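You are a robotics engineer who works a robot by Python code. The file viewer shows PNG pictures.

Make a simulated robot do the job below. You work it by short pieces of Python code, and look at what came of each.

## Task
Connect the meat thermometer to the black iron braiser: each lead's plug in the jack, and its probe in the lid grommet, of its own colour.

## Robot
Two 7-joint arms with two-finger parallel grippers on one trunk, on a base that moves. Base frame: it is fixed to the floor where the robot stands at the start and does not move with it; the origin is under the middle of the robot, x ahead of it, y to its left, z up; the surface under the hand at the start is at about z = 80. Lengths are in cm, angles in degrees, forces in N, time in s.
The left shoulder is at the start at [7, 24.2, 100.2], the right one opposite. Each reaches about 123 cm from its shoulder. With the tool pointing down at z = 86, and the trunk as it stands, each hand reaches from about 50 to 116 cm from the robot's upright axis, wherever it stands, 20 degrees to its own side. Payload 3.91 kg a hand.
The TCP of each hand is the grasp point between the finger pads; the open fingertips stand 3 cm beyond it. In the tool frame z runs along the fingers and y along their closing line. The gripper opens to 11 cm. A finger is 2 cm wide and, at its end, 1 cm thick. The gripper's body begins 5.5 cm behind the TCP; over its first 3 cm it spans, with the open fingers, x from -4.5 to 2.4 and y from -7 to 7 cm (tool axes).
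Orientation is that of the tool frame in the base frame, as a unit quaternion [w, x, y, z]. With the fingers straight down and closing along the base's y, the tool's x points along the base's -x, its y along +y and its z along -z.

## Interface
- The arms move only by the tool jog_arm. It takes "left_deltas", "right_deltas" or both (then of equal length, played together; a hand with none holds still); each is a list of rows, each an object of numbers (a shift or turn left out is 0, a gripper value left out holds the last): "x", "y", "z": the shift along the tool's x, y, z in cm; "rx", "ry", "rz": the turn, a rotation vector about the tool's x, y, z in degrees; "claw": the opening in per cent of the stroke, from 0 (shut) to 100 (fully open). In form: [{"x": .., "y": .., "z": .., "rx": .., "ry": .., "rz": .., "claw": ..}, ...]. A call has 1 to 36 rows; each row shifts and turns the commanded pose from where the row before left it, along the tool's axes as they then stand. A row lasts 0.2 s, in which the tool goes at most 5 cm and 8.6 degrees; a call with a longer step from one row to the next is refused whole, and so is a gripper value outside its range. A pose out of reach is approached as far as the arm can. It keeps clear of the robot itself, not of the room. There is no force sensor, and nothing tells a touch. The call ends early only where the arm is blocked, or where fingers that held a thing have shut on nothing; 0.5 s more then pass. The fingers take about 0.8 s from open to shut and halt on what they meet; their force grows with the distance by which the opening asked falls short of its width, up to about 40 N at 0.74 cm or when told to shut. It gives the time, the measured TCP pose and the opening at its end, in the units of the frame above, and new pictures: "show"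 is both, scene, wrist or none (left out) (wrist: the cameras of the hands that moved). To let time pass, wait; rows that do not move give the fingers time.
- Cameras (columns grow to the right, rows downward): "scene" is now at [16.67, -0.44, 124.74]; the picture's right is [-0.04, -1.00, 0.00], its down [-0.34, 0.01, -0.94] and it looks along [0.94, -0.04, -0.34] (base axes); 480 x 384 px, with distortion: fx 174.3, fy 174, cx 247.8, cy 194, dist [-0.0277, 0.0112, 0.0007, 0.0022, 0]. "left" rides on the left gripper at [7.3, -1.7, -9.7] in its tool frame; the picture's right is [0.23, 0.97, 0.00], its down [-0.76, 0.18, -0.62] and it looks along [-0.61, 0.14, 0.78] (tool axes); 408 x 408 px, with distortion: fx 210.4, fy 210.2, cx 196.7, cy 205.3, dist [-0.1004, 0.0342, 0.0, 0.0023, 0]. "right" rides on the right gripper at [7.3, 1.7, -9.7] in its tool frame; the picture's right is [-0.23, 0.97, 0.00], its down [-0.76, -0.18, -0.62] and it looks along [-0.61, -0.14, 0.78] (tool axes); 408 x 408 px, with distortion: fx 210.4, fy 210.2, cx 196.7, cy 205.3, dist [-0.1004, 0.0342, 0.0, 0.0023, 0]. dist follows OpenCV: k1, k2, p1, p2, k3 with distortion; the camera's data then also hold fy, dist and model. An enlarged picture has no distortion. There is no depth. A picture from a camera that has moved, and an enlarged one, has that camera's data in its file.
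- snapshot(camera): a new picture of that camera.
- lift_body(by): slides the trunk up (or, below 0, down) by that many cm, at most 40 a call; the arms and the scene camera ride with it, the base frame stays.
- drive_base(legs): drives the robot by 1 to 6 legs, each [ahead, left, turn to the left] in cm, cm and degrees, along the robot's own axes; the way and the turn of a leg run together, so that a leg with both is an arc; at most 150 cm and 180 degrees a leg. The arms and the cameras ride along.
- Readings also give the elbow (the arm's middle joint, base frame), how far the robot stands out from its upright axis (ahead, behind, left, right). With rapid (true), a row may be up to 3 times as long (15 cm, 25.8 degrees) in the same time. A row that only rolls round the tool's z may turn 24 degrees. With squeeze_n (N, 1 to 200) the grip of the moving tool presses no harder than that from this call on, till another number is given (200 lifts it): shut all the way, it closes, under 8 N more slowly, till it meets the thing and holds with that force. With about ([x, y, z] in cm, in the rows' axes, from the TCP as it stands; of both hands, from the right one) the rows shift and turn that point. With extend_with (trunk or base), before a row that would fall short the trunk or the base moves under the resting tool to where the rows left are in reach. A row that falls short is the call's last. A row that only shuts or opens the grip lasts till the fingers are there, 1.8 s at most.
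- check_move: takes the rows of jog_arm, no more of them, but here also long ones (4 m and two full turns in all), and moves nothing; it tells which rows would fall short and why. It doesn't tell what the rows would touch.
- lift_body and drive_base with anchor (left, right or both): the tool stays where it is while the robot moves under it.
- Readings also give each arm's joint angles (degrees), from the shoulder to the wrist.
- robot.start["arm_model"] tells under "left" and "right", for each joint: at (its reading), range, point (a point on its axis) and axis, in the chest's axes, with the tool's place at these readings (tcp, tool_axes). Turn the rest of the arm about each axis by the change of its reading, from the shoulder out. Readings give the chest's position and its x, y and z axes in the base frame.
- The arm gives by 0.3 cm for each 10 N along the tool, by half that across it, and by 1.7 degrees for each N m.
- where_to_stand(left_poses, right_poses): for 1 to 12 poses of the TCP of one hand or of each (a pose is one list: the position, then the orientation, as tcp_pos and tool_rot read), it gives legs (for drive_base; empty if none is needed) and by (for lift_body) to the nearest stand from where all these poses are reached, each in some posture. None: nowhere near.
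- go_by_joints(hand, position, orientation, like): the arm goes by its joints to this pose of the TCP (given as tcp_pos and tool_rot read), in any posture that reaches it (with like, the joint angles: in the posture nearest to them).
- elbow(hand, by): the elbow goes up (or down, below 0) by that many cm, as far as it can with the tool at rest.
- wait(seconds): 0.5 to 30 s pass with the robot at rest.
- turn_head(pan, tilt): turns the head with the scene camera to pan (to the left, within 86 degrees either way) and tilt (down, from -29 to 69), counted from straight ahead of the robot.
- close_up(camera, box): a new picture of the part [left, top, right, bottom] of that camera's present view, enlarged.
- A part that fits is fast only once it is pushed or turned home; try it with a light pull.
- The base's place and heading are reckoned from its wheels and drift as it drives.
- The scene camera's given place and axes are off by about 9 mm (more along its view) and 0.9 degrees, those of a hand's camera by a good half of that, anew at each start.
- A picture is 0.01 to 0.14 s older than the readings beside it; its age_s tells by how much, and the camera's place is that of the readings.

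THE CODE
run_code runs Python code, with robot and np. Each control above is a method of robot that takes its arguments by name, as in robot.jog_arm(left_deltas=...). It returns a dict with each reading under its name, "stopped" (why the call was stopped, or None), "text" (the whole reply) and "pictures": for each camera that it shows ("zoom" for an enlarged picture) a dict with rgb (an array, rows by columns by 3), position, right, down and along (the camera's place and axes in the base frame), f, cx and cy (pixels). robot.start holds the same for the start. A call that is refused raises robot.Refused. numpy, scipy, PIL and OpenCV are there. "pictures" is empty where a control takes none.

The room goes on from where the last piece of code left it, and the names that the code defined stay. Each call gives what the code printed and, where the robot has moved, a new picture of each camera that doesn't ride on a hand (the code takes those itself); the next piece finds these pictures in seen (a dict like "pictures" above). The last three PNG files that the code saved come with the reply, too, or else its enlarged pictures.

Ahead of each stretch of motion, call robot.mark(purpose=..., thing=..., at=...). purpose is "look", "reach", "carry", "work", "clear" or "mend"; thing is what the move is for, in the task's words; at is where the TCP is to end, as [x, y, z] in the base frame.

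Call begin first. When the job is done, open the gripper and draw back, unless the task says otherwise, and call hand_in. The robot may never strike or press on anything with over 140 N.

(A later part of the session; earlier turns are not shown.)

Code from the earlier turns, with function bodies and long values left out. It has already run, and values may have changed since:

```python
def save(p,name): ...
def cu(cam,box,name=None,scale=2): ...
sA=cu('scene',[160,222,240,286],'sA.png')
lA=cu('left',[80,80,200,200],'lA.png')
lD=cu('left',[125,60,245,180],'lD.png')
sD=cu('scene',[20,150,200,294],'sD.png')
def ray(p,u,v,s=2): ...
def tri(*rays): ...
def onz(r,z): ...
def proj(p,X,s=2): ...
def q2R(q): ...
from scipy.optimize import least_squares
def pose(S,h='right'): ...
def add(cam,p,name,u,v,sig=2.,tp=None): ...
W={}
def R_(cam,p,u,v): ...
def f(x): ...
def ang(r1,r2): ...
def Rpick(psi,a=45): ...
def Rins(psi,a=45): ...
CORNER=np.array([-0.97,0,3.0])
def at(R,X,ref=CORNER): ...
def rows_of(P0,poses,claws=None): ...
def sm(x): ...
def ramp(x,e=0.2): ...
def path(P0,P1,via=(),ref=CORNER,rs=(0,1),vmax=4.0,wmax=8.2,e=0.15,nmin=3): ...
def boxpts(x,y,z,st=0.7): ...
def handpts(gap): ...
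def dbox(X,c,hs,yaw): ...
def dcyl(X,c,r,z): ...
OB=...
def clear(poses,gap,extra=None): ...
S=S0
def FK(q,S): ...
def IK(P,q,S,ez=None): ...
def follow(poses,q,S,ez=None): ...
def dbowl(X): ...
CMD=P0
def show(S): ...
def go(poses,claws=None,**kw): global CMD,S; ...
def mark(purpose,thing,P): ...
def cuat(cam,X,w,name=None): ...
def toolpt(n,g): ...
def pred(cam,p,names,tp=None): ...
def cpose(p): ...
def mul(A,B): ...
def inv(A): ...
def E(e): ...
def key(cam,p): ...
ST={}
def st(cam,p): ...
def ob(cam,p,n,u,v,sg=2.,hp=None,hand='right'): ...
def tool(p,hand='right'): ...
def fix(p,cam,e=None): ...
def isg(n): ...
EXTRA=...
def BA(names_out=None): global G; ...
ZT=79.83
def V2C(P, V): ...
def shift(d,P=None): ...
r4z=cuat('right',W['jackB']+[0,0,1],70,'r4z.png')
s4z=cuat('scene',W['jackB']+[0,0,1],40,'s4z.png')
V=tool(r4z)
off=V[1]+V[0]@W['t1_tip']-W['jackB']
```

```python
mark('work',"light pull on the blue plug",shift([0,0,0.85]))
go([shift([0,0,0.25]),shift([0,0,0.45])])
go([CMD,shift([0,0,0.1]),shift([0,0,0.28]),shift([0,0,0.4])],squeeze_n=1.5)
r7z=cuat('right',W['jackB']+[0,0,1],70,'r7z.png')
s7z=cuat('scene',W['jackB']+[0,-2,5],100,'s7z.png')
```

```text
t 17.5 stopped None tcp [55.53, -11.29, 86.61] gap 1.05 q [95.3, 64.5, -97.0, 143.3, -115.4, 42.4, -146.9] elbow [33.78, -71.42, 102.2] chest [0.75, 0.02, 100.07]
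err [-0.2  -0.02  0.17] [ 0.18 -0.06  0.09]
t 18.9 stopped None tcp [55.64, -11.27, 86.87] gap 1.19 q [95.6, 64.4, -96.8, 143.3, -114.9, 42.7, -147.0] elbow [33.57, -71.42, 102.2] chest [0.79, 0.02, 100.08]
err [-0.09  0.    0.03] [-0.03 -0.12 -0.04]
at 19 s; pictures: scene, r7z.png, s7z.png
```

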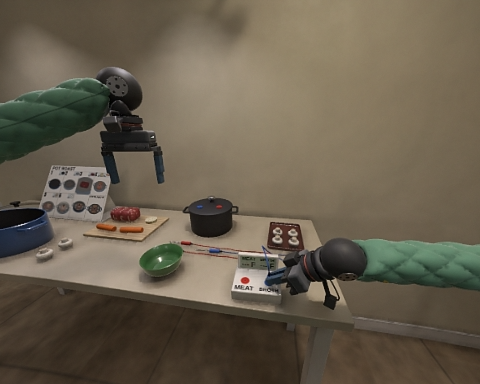

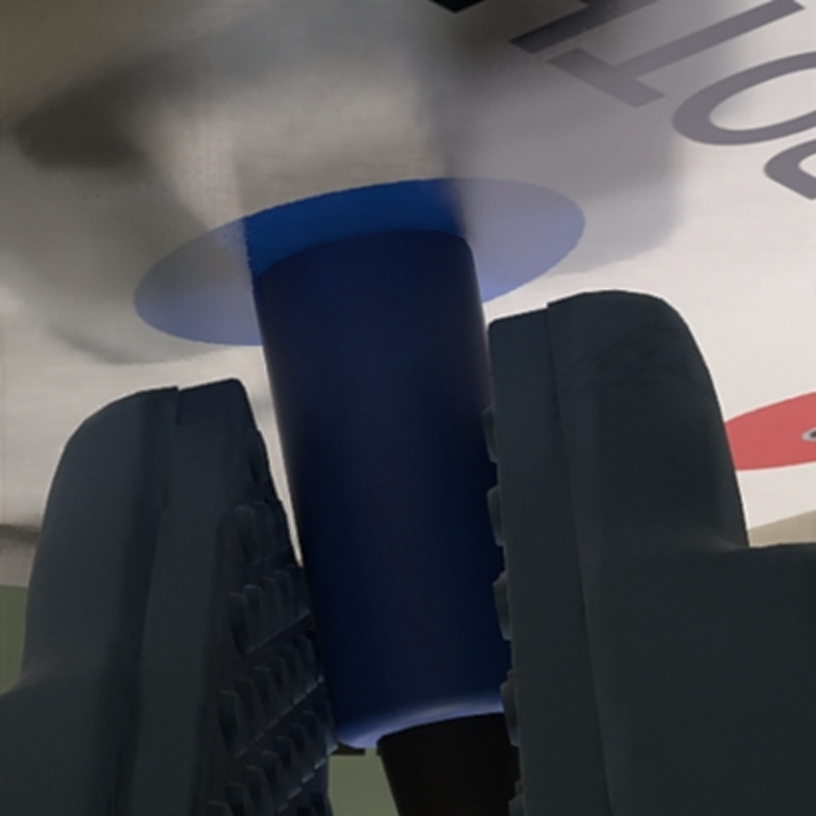

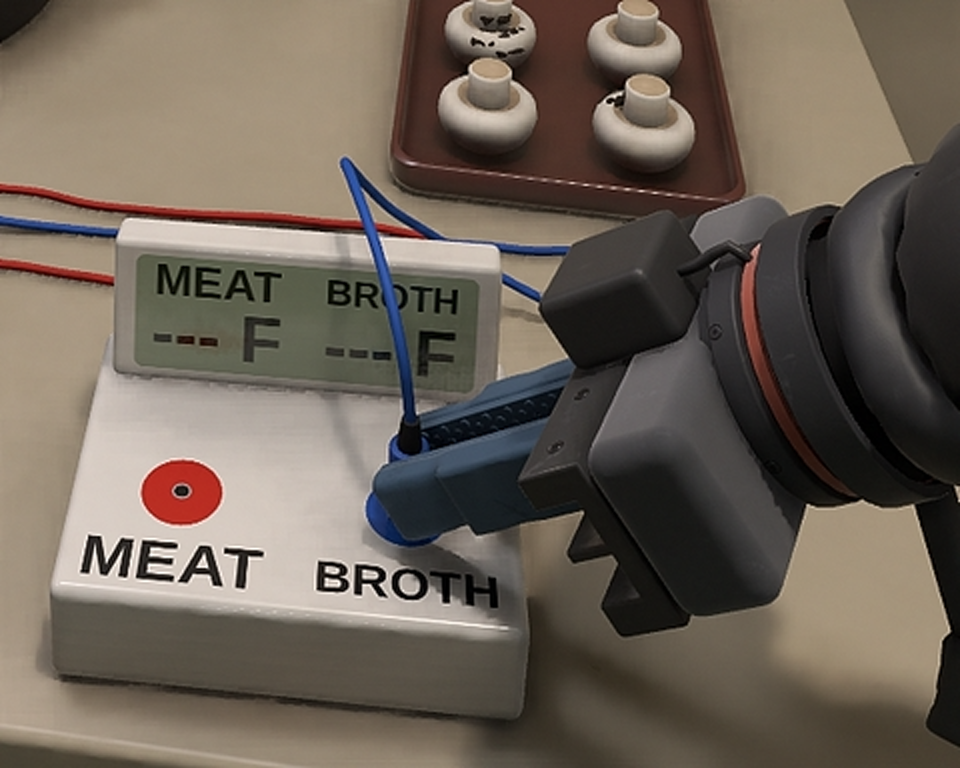

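```python
rim=[R_('left',lD,*a) for a in [(157,350),(400,97),(653,370),(420,624),(230,548),(590,200),(583,540),(230,175)]]+[R_('scene',sA,*a) for a in [(110,258),(220,279),(278,345),(0,275)]]+[R_('scene',sD,*a) for a in [(636,595),(700,522)]]
BOWL=least_squares(lambda x:[np.linalg.norm(onz(r,x[2])[:2]-x[:2])-x[3] for r in rim],[66,25,85,8]).x;print(BOWL)
print({k:W[k] for k in ['redplug_cable','blueplug_cable','blueplug_tip','redprobe_cable','redprobe_tip','blueprobe_tip','blueprobe_cable']})
zr=W['redplug_cable'][2]
rt=onz(R_('left',lA,683,504),zr);rc=onz(R_('left',lA,545,452),zr);print(rt,rc)
d=(rt-rc)/np.linalg.norm(rt-rc);psi=np.degrees(np.arctan2(d[1],d[0]));print(psi)
A2=45
g=W['redplug_cable']+1.75*d;g[2]=ZT+0.15
Pg=at(Rpick(psi,A2),g)
gp=g-2.2*d+[0.3,0,2.2]
Ppre=at(Rpick(psi,A2),gp)
V=tool(r7z);c0=V[1]+V[0]@CORNER
def dline(X,L):
    L=np.array(L,float);Q=np.vstack([np.linspace(a,b,12) for a,b in zip(L,L[1:])])
    return np.linalg.norm(X[:,None]-Q,axis=2).min(1)
l7=cu('left',[0,0,200,200],'l7.png')
print([onz(R_('scene',s7z,345,158),z) for z in (91,92,93,94)])
OB['bluelead']=lambda X:dline(X,[[56.9,-9.3,83.5],[56.9,-9.3,88],[57.6,-8.2,91],[60,-7.3,92.3],[63,-8.5,90.5],[67,-14,83],[69,-20,80]])
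pv=path(V,Ppre,via=[c0+[-0.2,-2.2,2.2],c0+[0,-3.5,9],[59,-6,101],[71,8,99],gp-5*d+[0.6,0,5]],rs=(0.2,0.88))
print(len(pv),clear(pv,2.8));print(clear(pv[5:],2.8)['bluelead'])
print(clear(path(Ppre,Pg,vmax=0.7),2.2))
pa=[V2C(P,V) for P in pv]
print(robot.check_move(right_deltas=rows_of(CMD,pa+[V2C(Pg,V)]))['text'])
Q=follow(pa,np.array(S['right_joint angles']),S);print(Q.max(0),Q.min(0),Q[:6,3])
```

```text
[67.56 25.58 85.45  6.73]
{'redplug_cable': array([76.03, 21.21, 80.49]), 'blueplug_cable': array([70.59,  8.02, 80.52]), 'blueplug_tip': array([71.14, 12.98, 80.49]), 'redprobe_cable': array([80.68, 18.92, 80.56]), 'redprobe_tip': array([82.49, 29.59, 80.73]), 'blueprobe_tip': array([76.62, 17.  , 80.64]), 'blueprobe_cable': array([75.39,  6.08, 80.68])}
[76.88 26.11 80.49] [76.04 21.26 80.49]
80.25528127788203
[array([64.4 , -8.07, 91.  ]), array([63.03, -7.86, 92.  ]), array([61.66, -7.65, 93.  ]), array([60.28, -7.44, 94.  ])]
31 {'table': (2.33, 'finger', 30), 'bowl': (0.75, 'finger', 30), 'therm': (1.22, 'finger', 0), 'disp': (2.29, 'finger', 1), 'pot': (4.4, 'body', 28), 'tray': (17.9, 'finger', 0), 'lefthand': (8.43, 'cam', 24), 'bluelead': (0.86, 'finger', 1)}
(4.48, 'finger', 0)
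{'table': (0.13, 'finger', 5), 'bowl': (0.47, 'finger', 5), 'therm': (11.85, 'wrist', 4), 'disp': (8.85, 'wrist', 5), 'pot': (4.53, 'body', 0), 'tray': (18.04, 'wrist', 1), 'lefthand': (12.32, 'cam', 0), 'bluelead': (12.93, 'wrist', 0)}
every row is in reach
[109.23  67.39 -89.9  142.11 -72.44  55.79  -7.59] [  95.62   21.8  -101.21   98.88 -113.25   35.7  -155.21] [142.04 142.11 142.04 141.57 140.69 139.99]
at 19 s; pictures: scene, l7.png
```

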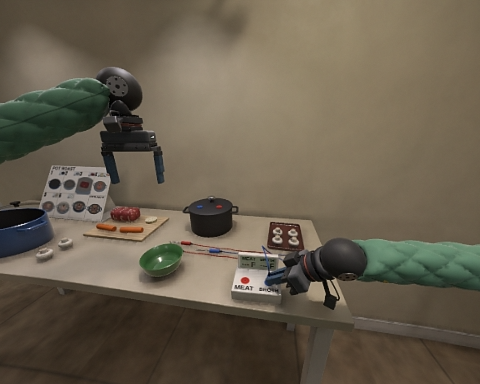

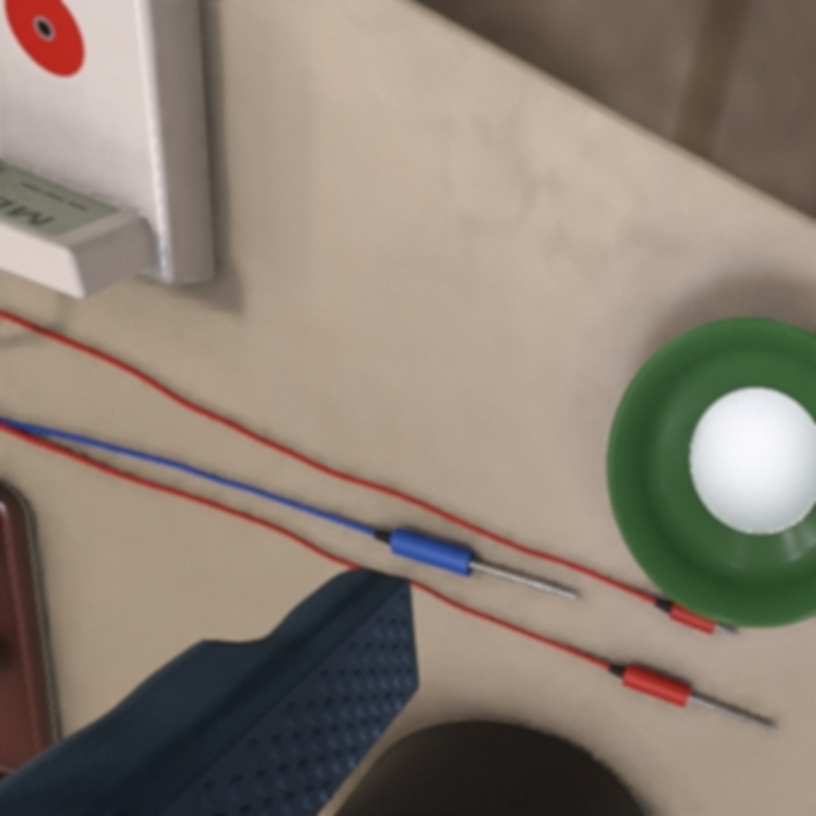

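```python
ZT=79.89
Pc=at(V[0],c0+[-0.3,-2.4,3.4])
pc=[V2C(P,V) for P in path(V,Pc,vmax=1.8,e=0.3)]
pv=path(Pc,Ppre,via=[c0+[0,-3.5,9.5],[59,-6,101],[71,8,99],gp-5*d+[0.6,0,5]],rs=(0.08,0.86))
print(len(pv),clear(pv,2.6))
pa=[V2C(P,V) for P in pv];PgC=V2C(Pg,V)
mark('clear',"blue lead's plug",pc[-1])
go([CMD]+pc,[32]+[None]*len(pc),squeeze_n=200)
if not S['stopped']:
    mark('reach',"red lead's plug",PgC)
    go(pa,[None]*12+[26,20]+[None]*(len(pa)-14))
r8z=cuat('right',[76.4,23.3,80.5],130,'r8z.png')
s8z=cuat('scene',[76,17,83],70,'s8z.png')
l8z=cuat('left',[77,23,81],80,'l8z.png')
```

```text
29 {'table': (2.27, 'finger', 28), 'bowl': (0.83, 'finger', 28), 'therm': (4.76, 'finger', 0), 'disp': (2.81, 'finger', 0), 'pot': (4.4, 'body', 26), 'tray': (18.05, 'wrist', 27), 'lefthand': (7.93, 'cam', 22), 'bluelead': (1.96, 'finger', 0)}
t 20.6 stopped None tcp [55.37, -13.68, 90.34] gap 3.51 q [100.1, 68.0, -96.1, 143.4, -105.6, 43.0, -153.0] elbow [30.22, -73.2, 103.73] chest [0.82, 0.01, 99.96]
err [-0.07  0.    0.11] [0.06 0.17 0.09]
t 27.4 stopped None tcp [75.76, 19.3, 85.09] gap 2.2 q [98.1, 22.5, -100.9, 100.9, -80.6, 35.8, -5.4] elbow [58.02, -41.49, 106.53] chest [1.0, 0.09, 100.06]
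err [-0.12 -0.    0.07] [0.   0.01 0.02]
at 27 s; pictures: scene, r8z.png, s8z.png, l8z.png
```

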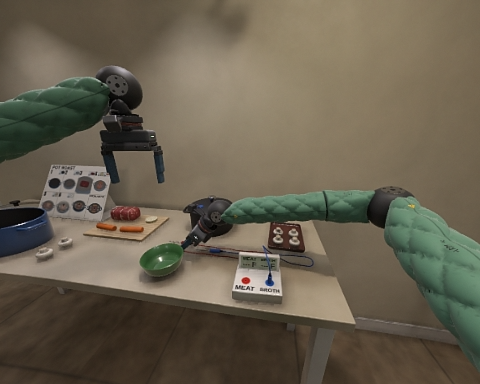

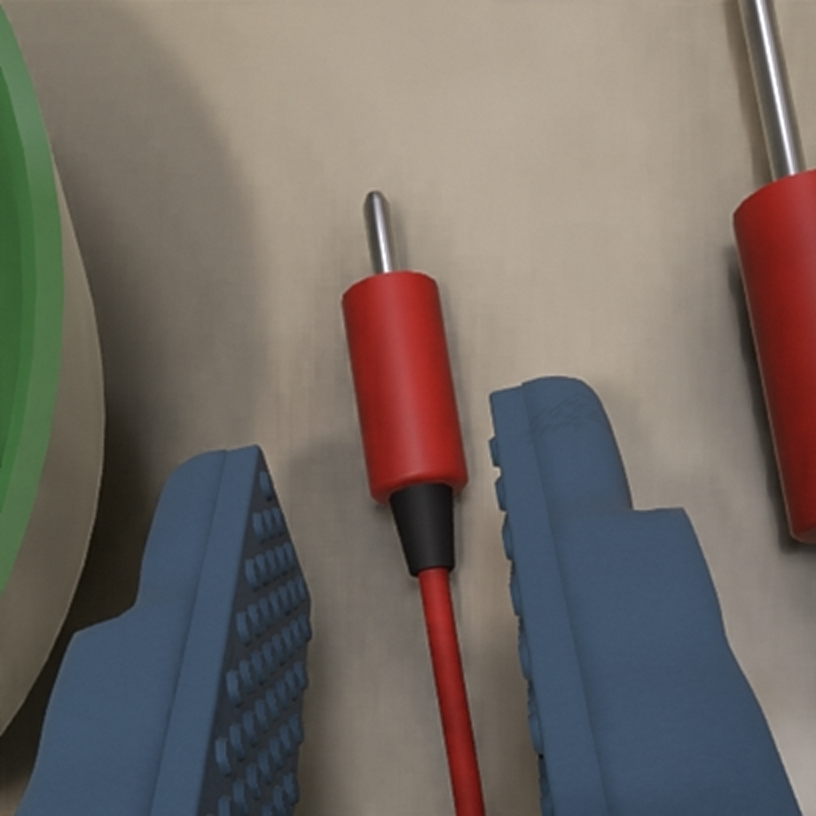

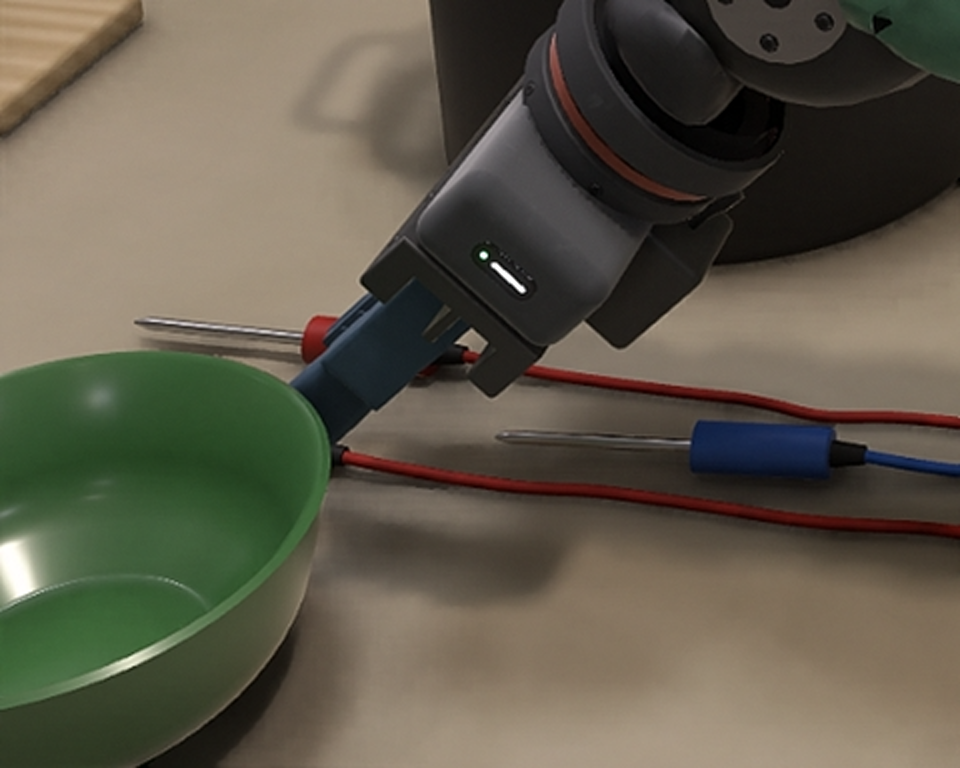

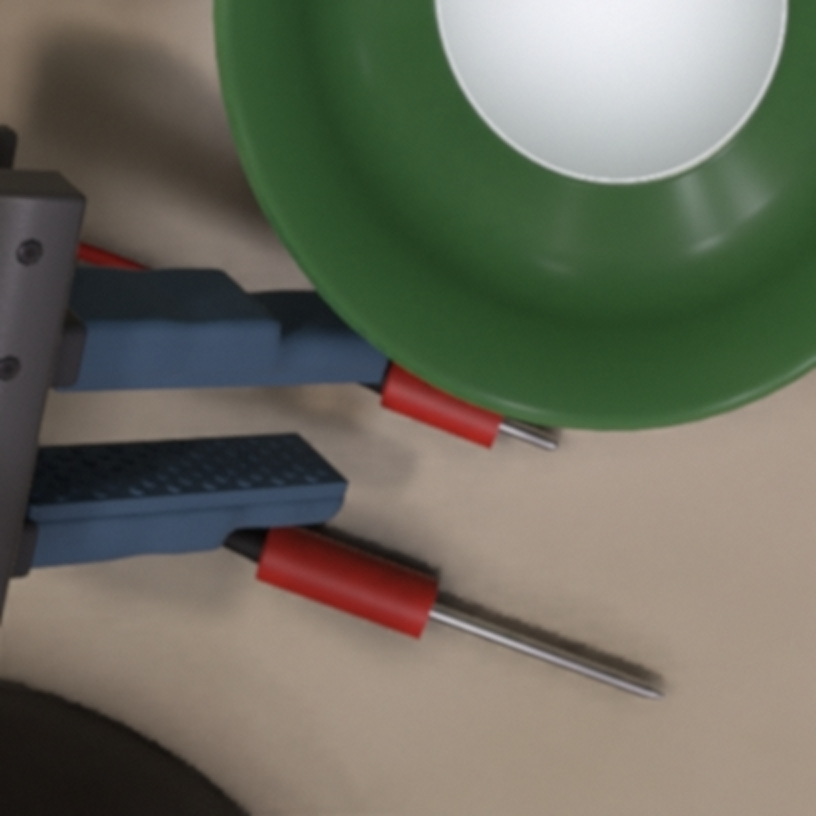

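```python
for n,u,v in [('redplug_tip',375,191),('redplug_cable',433,573)]: ob('right',r8z,n,u,v,2.5)
for n,u,v in [('f++@2.2',490,393),('f+-@2.2',258,445)]: ob('right',r8z,n,u,v,2,r8z)
for n,u,v in [('redplug_tip',558,444),('redprobe_tip',663,695),('redprobe_front',431,612)]: ob('left',l8z,n,u,v,2)
for n,u,v in [('f++@2.2',347,483),('f-+@2.2',298,434),('s--',29,252),('s-',7,368)]: ob('left',l8z,n,u,v,2,r8z)
for n,u,v in [('redplug_cable',345,457),('redprobe_tip',134,321),('blueprobe_tip',495,437),('blueprobe_cable',866,456)]: ob('scene',s8z,n,u,v,2)
BA(['redplug_tip','redplug_cable','redprobe_tip','redprobe_front','redprobe_cable','blueplug_tip','blueplug_cable'])
V=tool(r8z);print('corner',V[1]+V[0]@CORNER,ST[st('right',r8z)][1])
```

```text
scene [ 0.53 -0.6   1.19  0.55  0.52 -0.29]
left [ 0.76  0.4   1.01  0.17 -0.19  0.61]
right [-0.14  0.16  1.46  0.3   0.38  0.27]
G [ 0.95  5.59  2.99  2.34 -6.41  2.52  4.59  0.01]
blueplug_cable [70.6   8.05 80.52] [0.06 0.05 0.08]
blueplug_tip [71.16 13.01 80.49] [0.06 0.05 0.07]
redplug_cable [76.03 21.23 80.51] [0.06 0.06 0.08]
redplug_tip [76.95 26.21 80.43] [0.07 0.08 0.13]
redprobe_cable [80.7  18.96 80.57] [0.08 0.07 0.1 ]
redprobe_front [81.52 23.95 80.74] [0.1  0.07 0.11]
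redprobe_tip [82.6  29.69 80.73] [0.12 0.08 0.14]
rms 0.47 [('left', 'm5', [2.1, 0.1]), ('left', 'm6', [2.0, 0.3]), ('scene', 'f++', [-2.2, -0.0])]
corner [75.9  20.82 82.18] [-0.09  0.01 -0.07  0.02  0.   -0.02]
at 27 s; pictures: none, as the robot has not moved
```

```python
d=W['redplug_tip']-W['redplug_cable'];d[2]=0;d/=np.linalg.norm(d);psi=np.degrees(np.arctan2(d[1],d[0]));print(psi)
g=W['redplug_tip']-3.25*d;g[2]=79.99
Pg=V2C(at(Rpick(psi,A2),g),V)
pa=path(CMD,Pg,vmax=1.0,e=0.3)
mark('reach',"red lead's plug",Pg)
go(pa+[Pg],[None]*len(pa)+[0])
r9z=cuat('right',[76.5,23.5,80.5],120,'r9z.png')
s9z=cuat('scene',[76,17,83],70,'s9z.png')
l9z=cuat('left',[77,23,81],70,'l9z.png')
```

```text
79.53894133947723
t 29.2 stopped None tcp [76.2, 21.35, 82.9] gap 1.1 q [97.3, 20.0, -102.0, 98.9, -83.0, 34.4, -2.8] elbow [58.65, -39.05, 106.33] chest [1.0, 0.11, 100.06]
err [-0.11 -0.15  0.07] [-0.21  0.17 -0.03]
at 29 s; pictures: scene, r9z.png, s9z.png, l9z.png
```

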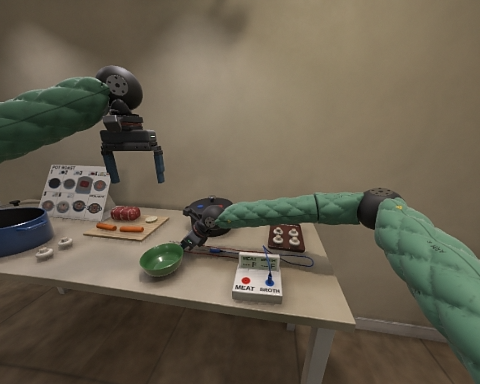

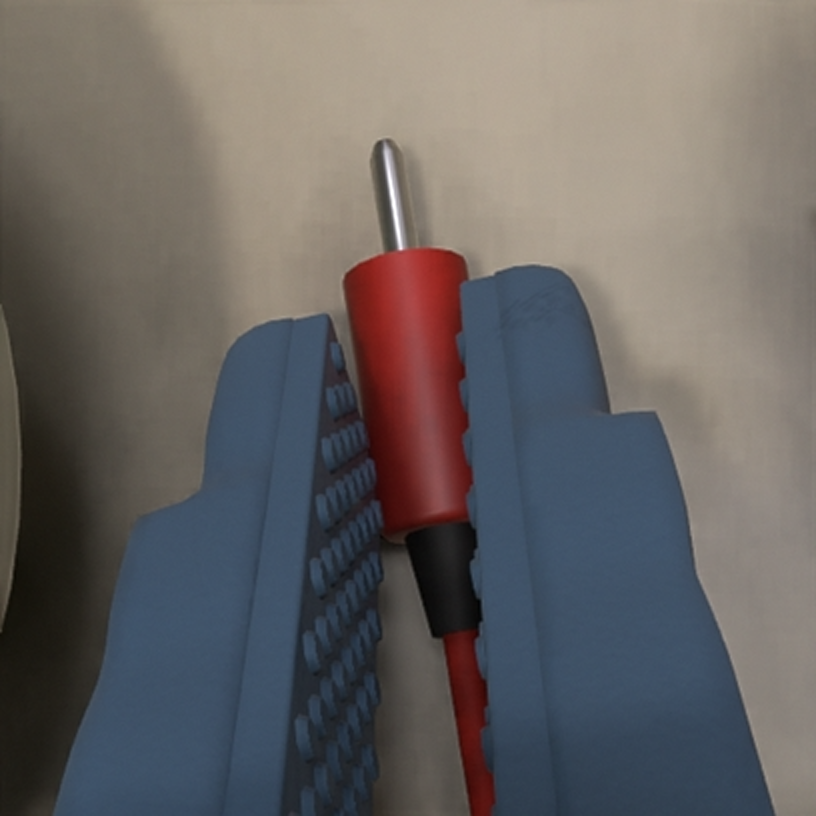

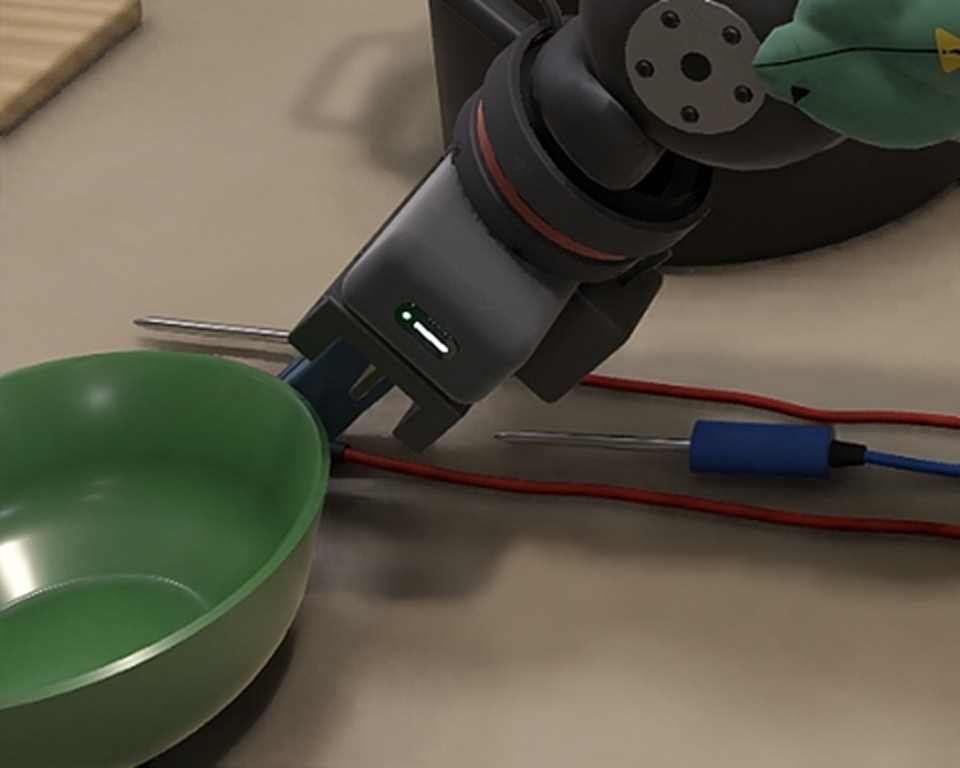

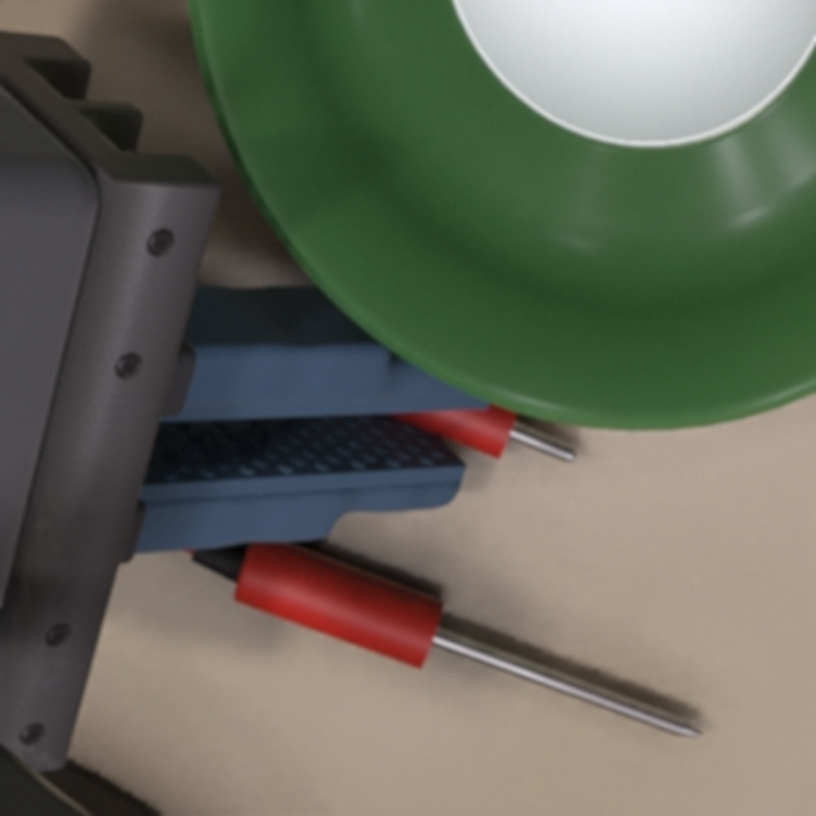

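```python
ob('right',r9z,'t2_tip',385,140,2,r9z);ob('left',l9z,'t2_tip',576,456,2,r9z)
ob('right',r9z,'t2_cable',458,633,3,r9z);ob('scene',s9z,'t2_cable',347,454,2,r9z)
for n,u,v in [('f++@1.08',460,283),('f+-@1.08',328,314)]: ob('right',r9z,n,u,v,2.5,r9z)
for n,u,v in [('f++@1.08',465,465),('s--',160,242),('s-',127,365),('s+',57,634),('s++',31,733)]: ob('left',l9z,n,u,v,2.5,r9z)
for n,u,v in [('redprobe_tip',701,733),('redprobe_front',435,639)]: ob('left',l9z,n,u,v,2)
for n,u,v in [('redprobe_tip',134,321),('blueprobe_tip',494,437),('blueprobe_cable',865,456)]: ob('scene',s9z,n,u,v,2)
EXTRA.append(lambda w:[w['t2_tip'][1]/.03,w['t2_cable'][1]/.03,(np.linalg.norm(w['t2_tip']-w['t2_cable'])-4.98)/.03])
BA(['t2_tip','t2_cable','jackR'])
ax=W['t2_tip']-W['t2_cable'];print(np.linalg.norm(ax),np.degrees(np.arctan2(ax[2],ax[0])))
V=tool(r9z);tip=W['t2_tip'];held=np.array([tip,W['t2_cable']])
Ph=at(Rins(3,A2),W['jackR']+[0,0,1.0],tip)
c0=V[1]+V[0]@CORNER;c1=Ph[1]+Ph[0]@CORNER
pv=path(V,Ph,via=[c0-4.5*d+[0.5,0,5],[71,13,95],[59,2,96],c1+[0,0,4]],rs=(0.15,0.88))
print(len(pv),clear(pv,1.1,held))
print(clear([shift([0,0,-2.4],Ph)],3.5))
pa=[V2C(P,V) for P in pv]
print(robot.check_move(right_deltas=rows_of(CMD,pa+[(pa[-1][0],pa[-1][1]-[0,0,3])]))['text'])
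Q=follow(pa,np.array(S['right_joint angles']),S);print(Q[-1],Q.max(0),Q.min(0))
```

```text
scene [ 0.53 -0.62  1.18  0.55  0.52 -0.28]
left [ 0.76  0.41  1.01  0.2  -0.18  0.62]
right [-0.14  0.16  1.46  0.33  0.38  0.26]
G [ 0.95  5.59  2.99  2.33 -6.41  2.52  4.59  0.01]
jackR [57.97 -2.33 83.44] [0.05 0.05 0.06]
t2_cable [-1.84 -0.03  1.53] [0.07 0.02 0.09]
t2_tip [1.68 0.05 5.08] [0.04 0.02 0.07]
rms 0.47 [('left', 'm5', [2.1, 0.1]), ('left', 'm6', [2.0, 0.3]), ('scene', 'f++', [-2.1, -0.0])]
4.99796600382001 45.30333511526589
23 {'table': (0.62, 'finger', 0), 'bowl': (1.15, 'finger', 0), 'therm': (1.19, 'held', 22), 'disp': (4.23, 'finger', 22), 'pot': (4.61, 'body', 1), 'tray': (18.07, 'wrist', 0), 'lefthand': (3.15, 'cam', 8), 'bluelead': (3.9, 'finger', 21)}
{'table': (4.1, 'finger', 0), 'bowl': (20.13, 'finger', 0), 'therm': (0.74, 'finger', 0), 'disp': (3.98, 'finger', 0), 'pot': (29.27, 'finger', 0), 'tray': (19.94, 'finger', 0), 'lefthand': (20.9, 'wrist', 0), 'bluelead': (3.55, 'finger', 0)}
every row is in reach
[ 125.03   27.48 -119.17  142.15 -124.09   75.83  -61.01] [128.53  28.5  -98.51 142.15 -77.09  75.83  -4.4 ] [  96.54   19.88 -119.17   97.7  -124.09   34.71  -63.82]
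at 29 s; pictures: scene
```

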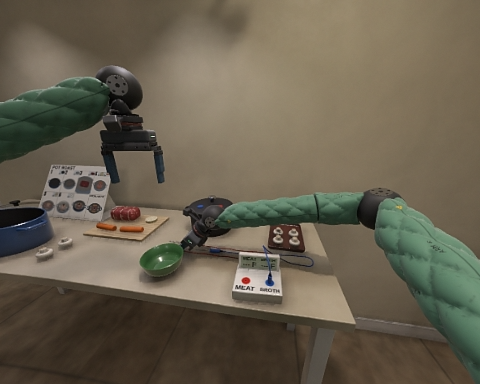

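```python
Ph=at(Rins(0,A2),W['jackR']+[0,0,0.9],tip);c1=Ph[1]+Ph[0]@CORNER
pv=path(V,Ph,via=[c0-4.5*d+[0.5,0,5],[71.5,11,91.5],[59,2,94.5],c1+[0,0,3.5]],rs=(0.15,0.88))
cl=clear(pv,1.1,held);print(len(pv),cl)
pa=[V2C(P,V) for P in pv]
txt=robot.check_move(right_deltas=rows_of(CMD,pa+[(pa[-1][0],pa[-1][1]-[0,0,3])]))['text'];print(txt)
if 'every row' in txt and cl['disp'][0]>2 and cl['lefthand'][0]>4 and cl['bluelead'][0]>2:
    mark('carry',"red lead's plug to the red jack",pa[-1])
    go(pa)
    r10z=cuat('right',W['jackR']+[0,0,1.5],90,'r10z.png')
    l10z=cuat('left',W['jackR']+[0,0,1.5],68,'l10z.png')
    s10z=cuat('scene',[68,3,85],120,'s10z.png')
```

```text
23 {'table': (0.61, 'finger', 0), 'bowl': (1.15, 'finger', 0), 'therm': (1.09, 'held', 22), 'disp': (4.31, 'finger', 22), 'pot': (4.59, 'body', 1), 'tray': (18.07, 'wrist', 0), 'lefthand': (5.11, 'cam', 9), 'bluelead': (4.03, 'finger', 21)}
every row is in reach
t 34.4 stopped None tcp [55.41, -2.31, 89.04] gap 1.1 q [126.7, 25.6, -119.6, 142.7, -122.3, 77.4, -57.1] elbow [48.21, -44.63, 128.75] chest [0.88, 0.21, 100.04]
err [-0.17 -0.03  0.05] [ 0.03 -0.07  0.21]
at 34 s; pictures: scene, r10z.png, l10z.png, s10z.png
```

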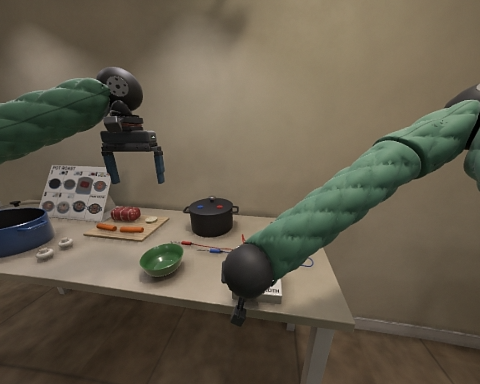

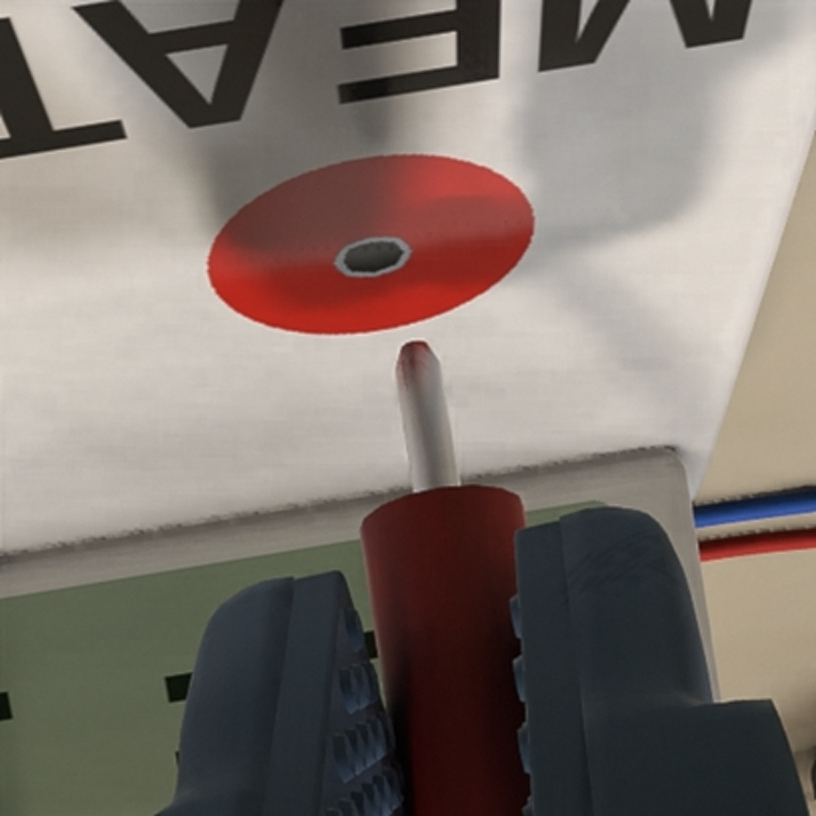

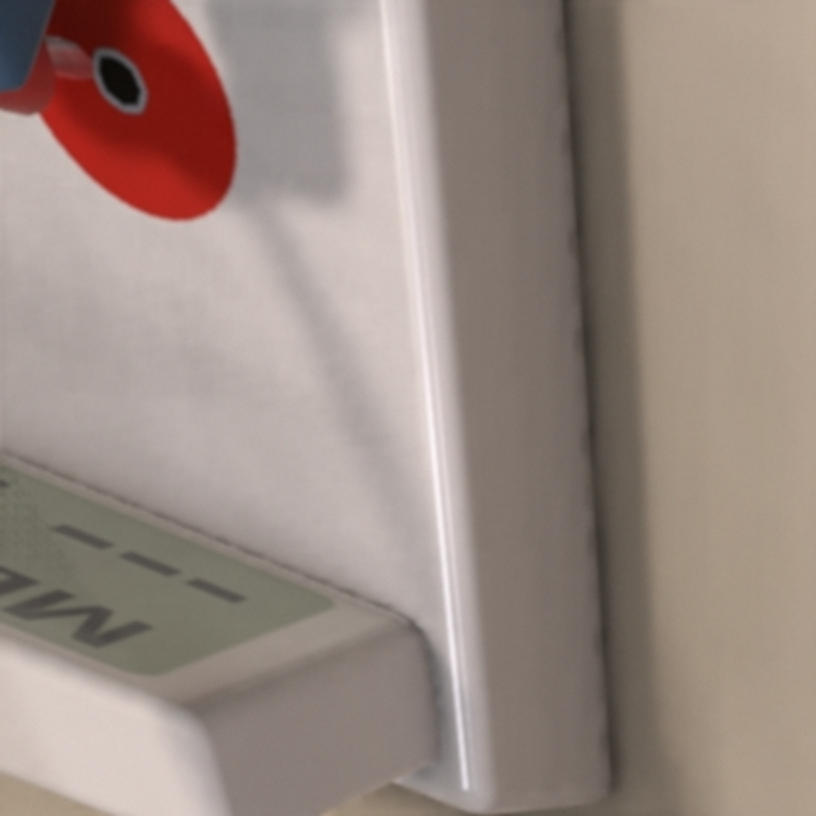

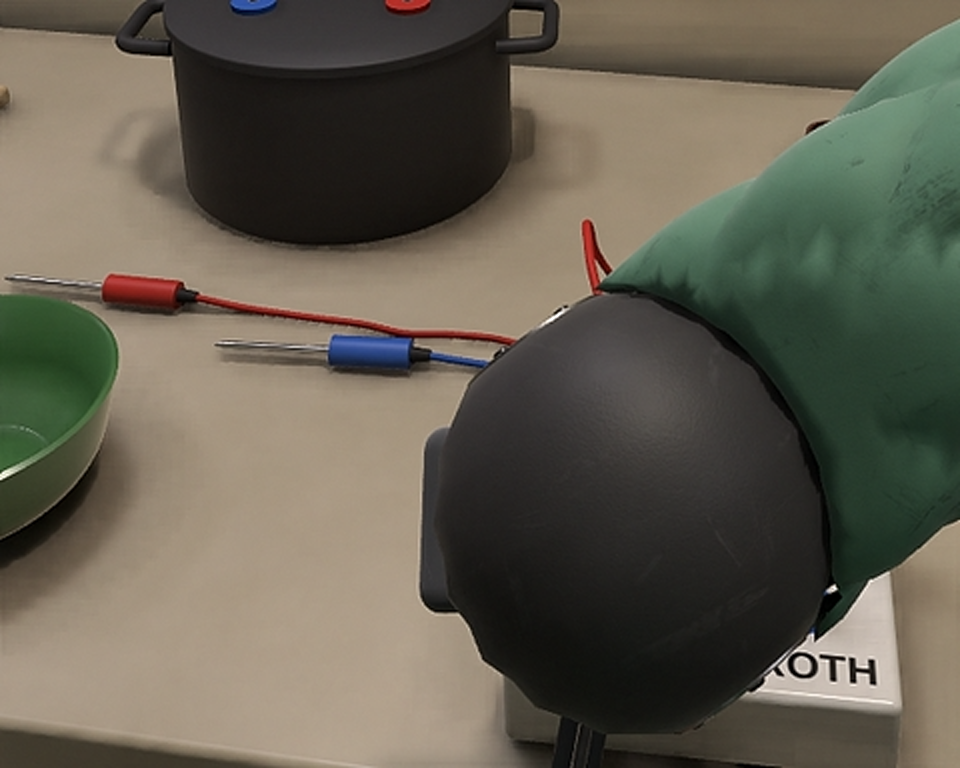

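```python
l10y=cu('left',[0,0,24,24],'l10y.png')
ob('right',r10z,'jackR',373,256.5,1.5);ob('right',r10z,'t2_tip',414,344,2.5,r10z)
ob('left',l10z,'jackR',120,80,2)
BA(['t2_tip','t2_cable','jackR'])
V=tool(r10z);X=V[1]+V[0]@W['t2_tip'];print('off',X-W['jackR'], ST[st('right',r10z)][1])
print(proj(fix(l10y,'left'),X),proj(fix(l10y,'left'),X+[0,0,1.37]),proj(fix(l10y,'left'),W['jackR']),proj(fix(l10y,'left'),W['jackR']+[0,0,0.9]))
```

```text
scene [ 0.56 -0.64  1.19  0.55  0.5  -0.29]
left [ 0.76  0.41  1.    0.21 -0.19  0.63]
right [-0.14  0.17  1.46  0.33  0.38  0.26]
G [ 0.95  5.59  2.99  2.33 -6.42  2.52  4.59  0.01]
jackR [57.98 -2.35 83.47] [0.05 0.05 0.05]
t2_cable [-1.83 -0.03  1.52] [0.07 0.02 0.09]
t2_tip [1.67 0.05 5.08] [0.04 0.02 0.07]
rms 0.47 [('left', 'm5', [2.2, 0.1]), ('left', 'm6', [2.1, 0.3]), ('scene', 'f++', [-2.1, -0.0])]
off [0.11 0.18 0.7 ] [ 0.12  0.07  0.04 -0.01  0.02  0.01]
[257.5  227.72] [ 26.43 172.26] [318.95 211.16] [173.19 175.39]
at 34 s; pictures: l10y.png
```

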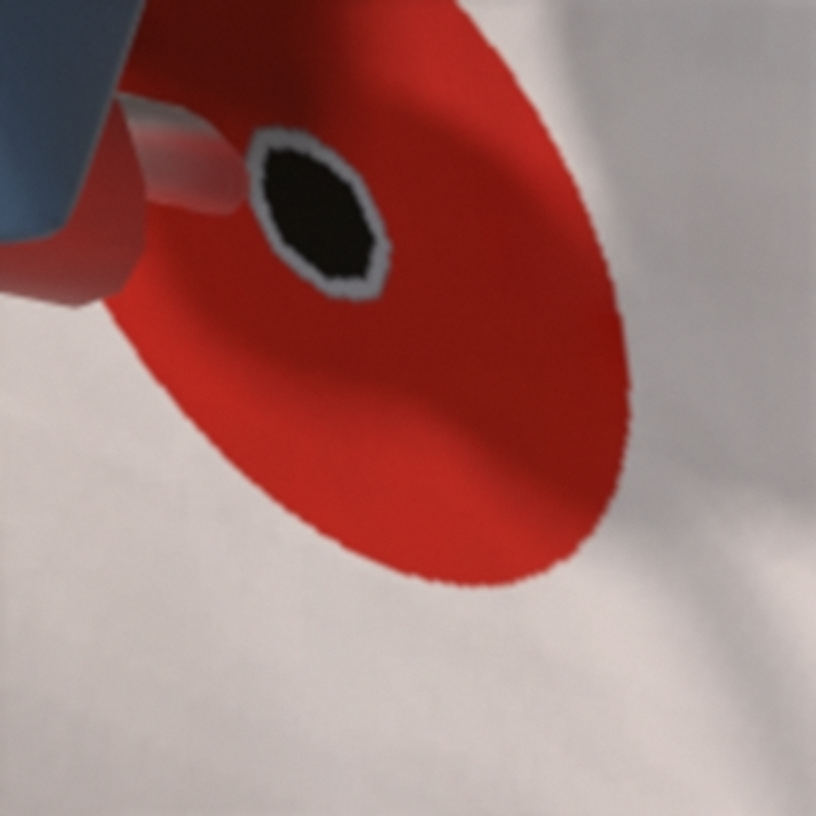

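```python
ob('left',l10y,'jackR',320,213,3);ob('left',l10y,'t2_tip',224,176,6,r10z)
BA(['t2_tip','t2_cable','jackR'])
V=tool(r10z);X=V[1]+V[0]@W['t2_tip'];off=X-W['jackR'];print('off',off, ST[st('right',r10z)][1])
assert np.abs(off[:2]).max()<0.35 and 0.6<off[2]<1.0
P=shift(np.array([0,0,0.2])-off)
mark('carry',"red lead's plug to the red jack",P)
go(path(CMD,P,vmax=0.7,e=0.3))
r11z=cuat('right',W['jackR']+[0,0,1],70,'r11z.png')
l11y=cu('left',[0,0,24,24],'l11y.png')
```

```text
scene [ 0.57 -0.63  1.2   0.56  0.49 -0.28]
left [ 0.76  0.41  1.    0.2  -0.19  0.62]
right [-0.14  0.17  1.45  0.34  0.38  0.26]
G [ 0.95  5.59  2.99  2.33 -6.42  2.52  4.59  0.01]
jackR [58.01 -2.36 83.45] [0.05 0.05 0.05]
t2_cable [-1.83 -0.03  1.5 ] [0.07 0.02 0.09]
t2_tip [1.69 0.05 5.03] [0.03 0.02 0.06]
rms 0.47 [('left', 'm5', [2.1, 0.1]), ('left', 'm6', [2.0, 0.3]), ('scene', 'f++', [-2.1, 0.0])]
off [-0.06  0.19  0.8 ] [ 0.15  0.07 -0.07 -0.02  0.03  0.01]
t 35.3 stopped None tcp [55.5, -2.4, 88.56] gap 1.1 q [126.2, 25.6, -119.9, 142.8, -123.1, 77.6, -56.8] elbow [48.62, -44.78, 128.4] chest [0.91, 0.23, 100.04]
err [-0.14  0.06  0.17] [ 0.03 -0.07  0.21]
at 35 s; pictures: scene, r11z.png, l11y.png
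```

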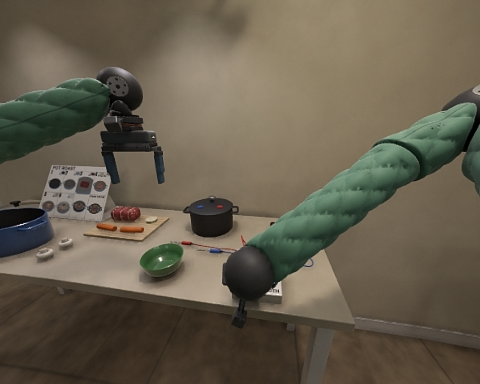

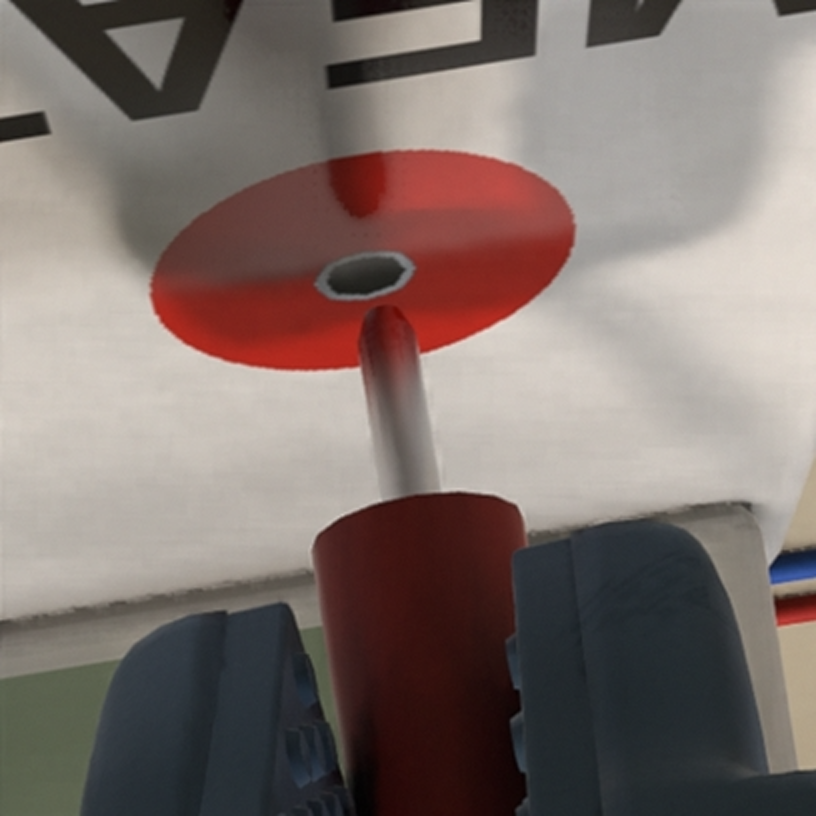

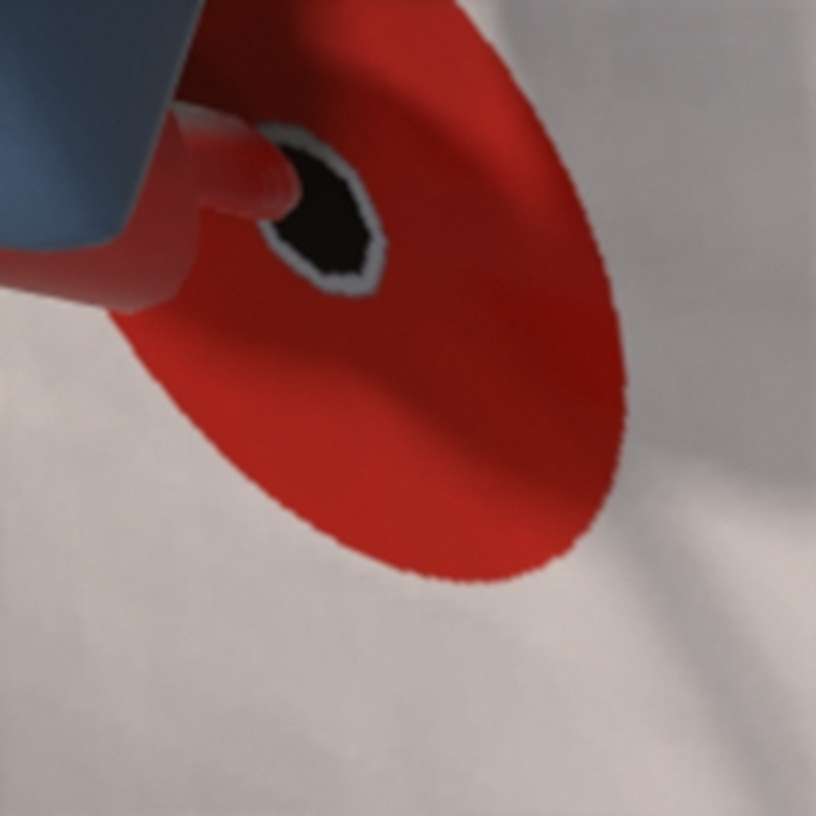

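```python
ob('left',l11y,'jackR',316,209,3);ob('left',l11y,'t2_tip',276,181,6,r11z)
ob('right',r11z,'jackR',365,276,2);ob('right',r11z,'t2_tip',383,310,3,r11z)
BA(['t2_tip','jackR'])
V=tool(r11z);X=V[1]+V[0]@W['t2_tip'];off=X-W['jackR'];print('off',off)
assert np.abs(off[:2]).max()<0.15
cx,cy=-off[:2]*0.8
mark('work',"press the red plug into the red jack",shift([cx,cy,-2.1]))
go([shift([cx,cy,-z]) for z in (0.08,0.28,0.58,0.85)])
r12z=cuat('right',W['jackR']+[0,0,1],70,'r12z.png')
```

```text
scene [ 0.6  -0.64  1.2   0.56  0.48 -0.29]
left [ 0.77  0.41  1.    0.2  -0.2   0.62]
right [-0.14  0.17  1.45  0.34  0.38  0.26]
G [ 0.95  5.59  2.99  2.34 -6.43  2.52  4.59  0.01]
jackR [58.01 -2.38 83.46] [0.05 0.04 0.05]
t2_tip [1.69 0.05 5.02] [0.03 0.01 0.06]
rms 0.47 [('left', 'm5', [2.2, 0.1]), ('left', 'm6', [2.1, 0.3]), ('scene', 'f++', [-2.1, 0.0])]
off [-0.08  0.06  0.27]
t 36.5 stopped None tcp [55.52, -2.56, 87.8] gap 1.09 q [125.4, 25.5, -120.4, 142.8, -124.4, 77.8, -56.2] elbow [48.92, -44.55, 127.76] chest [0.88, 0.22, 100.05]
err [-0.18 -0.05  0.26] [ 0.07 -0.32  0.1 ]
at 37 s; pictures: scene, r12z.png
```

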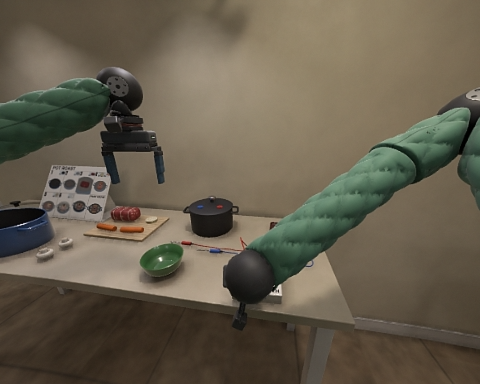

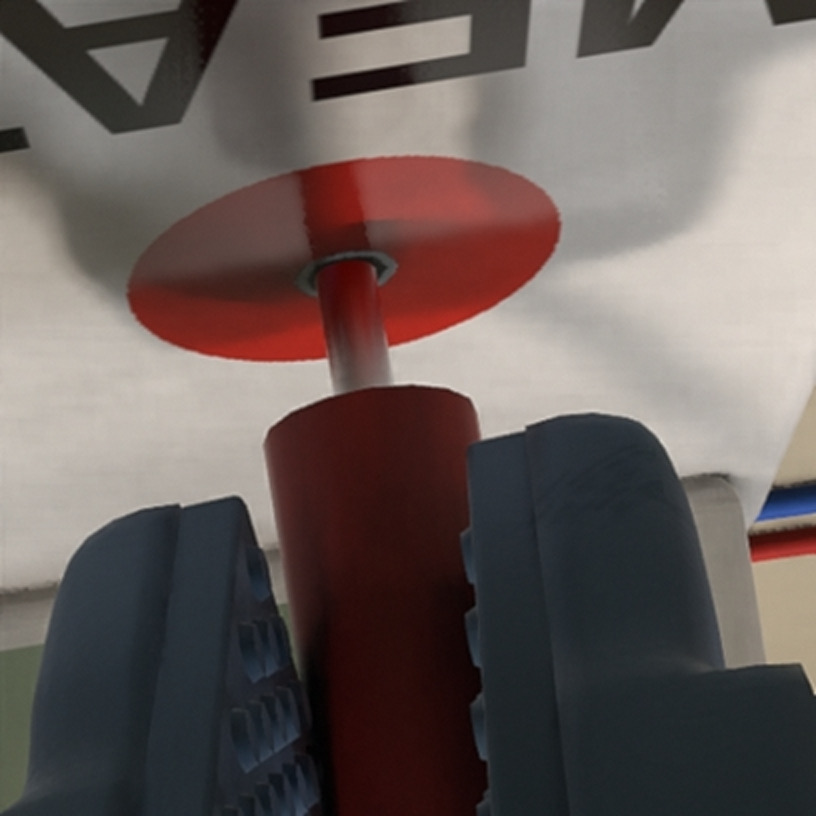

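```python
go([shift([0,0,-z]) for z in (0.3,0.65,0.95,1.15,1.28)])
r13z=cuat('right',W['jackR']+[0,0,1],70,'r13z.png')
l13y=cu('left',[0,0,40,40],'l13y.png')
```

```text
t 37.8 stopped None tcp [55.6, -2.5, 86.81] gap 1.09 q [124.2, 25.2, -121.1, 142.9, -126.3, 78.2, -55.3] elbow [49.46, -44.61, 126.78] chest [0.85, 0.25, 100.27]
err [-0.1   0.01  0.55] [ 0.3  -0.58  0.45]
at 38 s; pictures: scene, r13z.png, l13y.png
```

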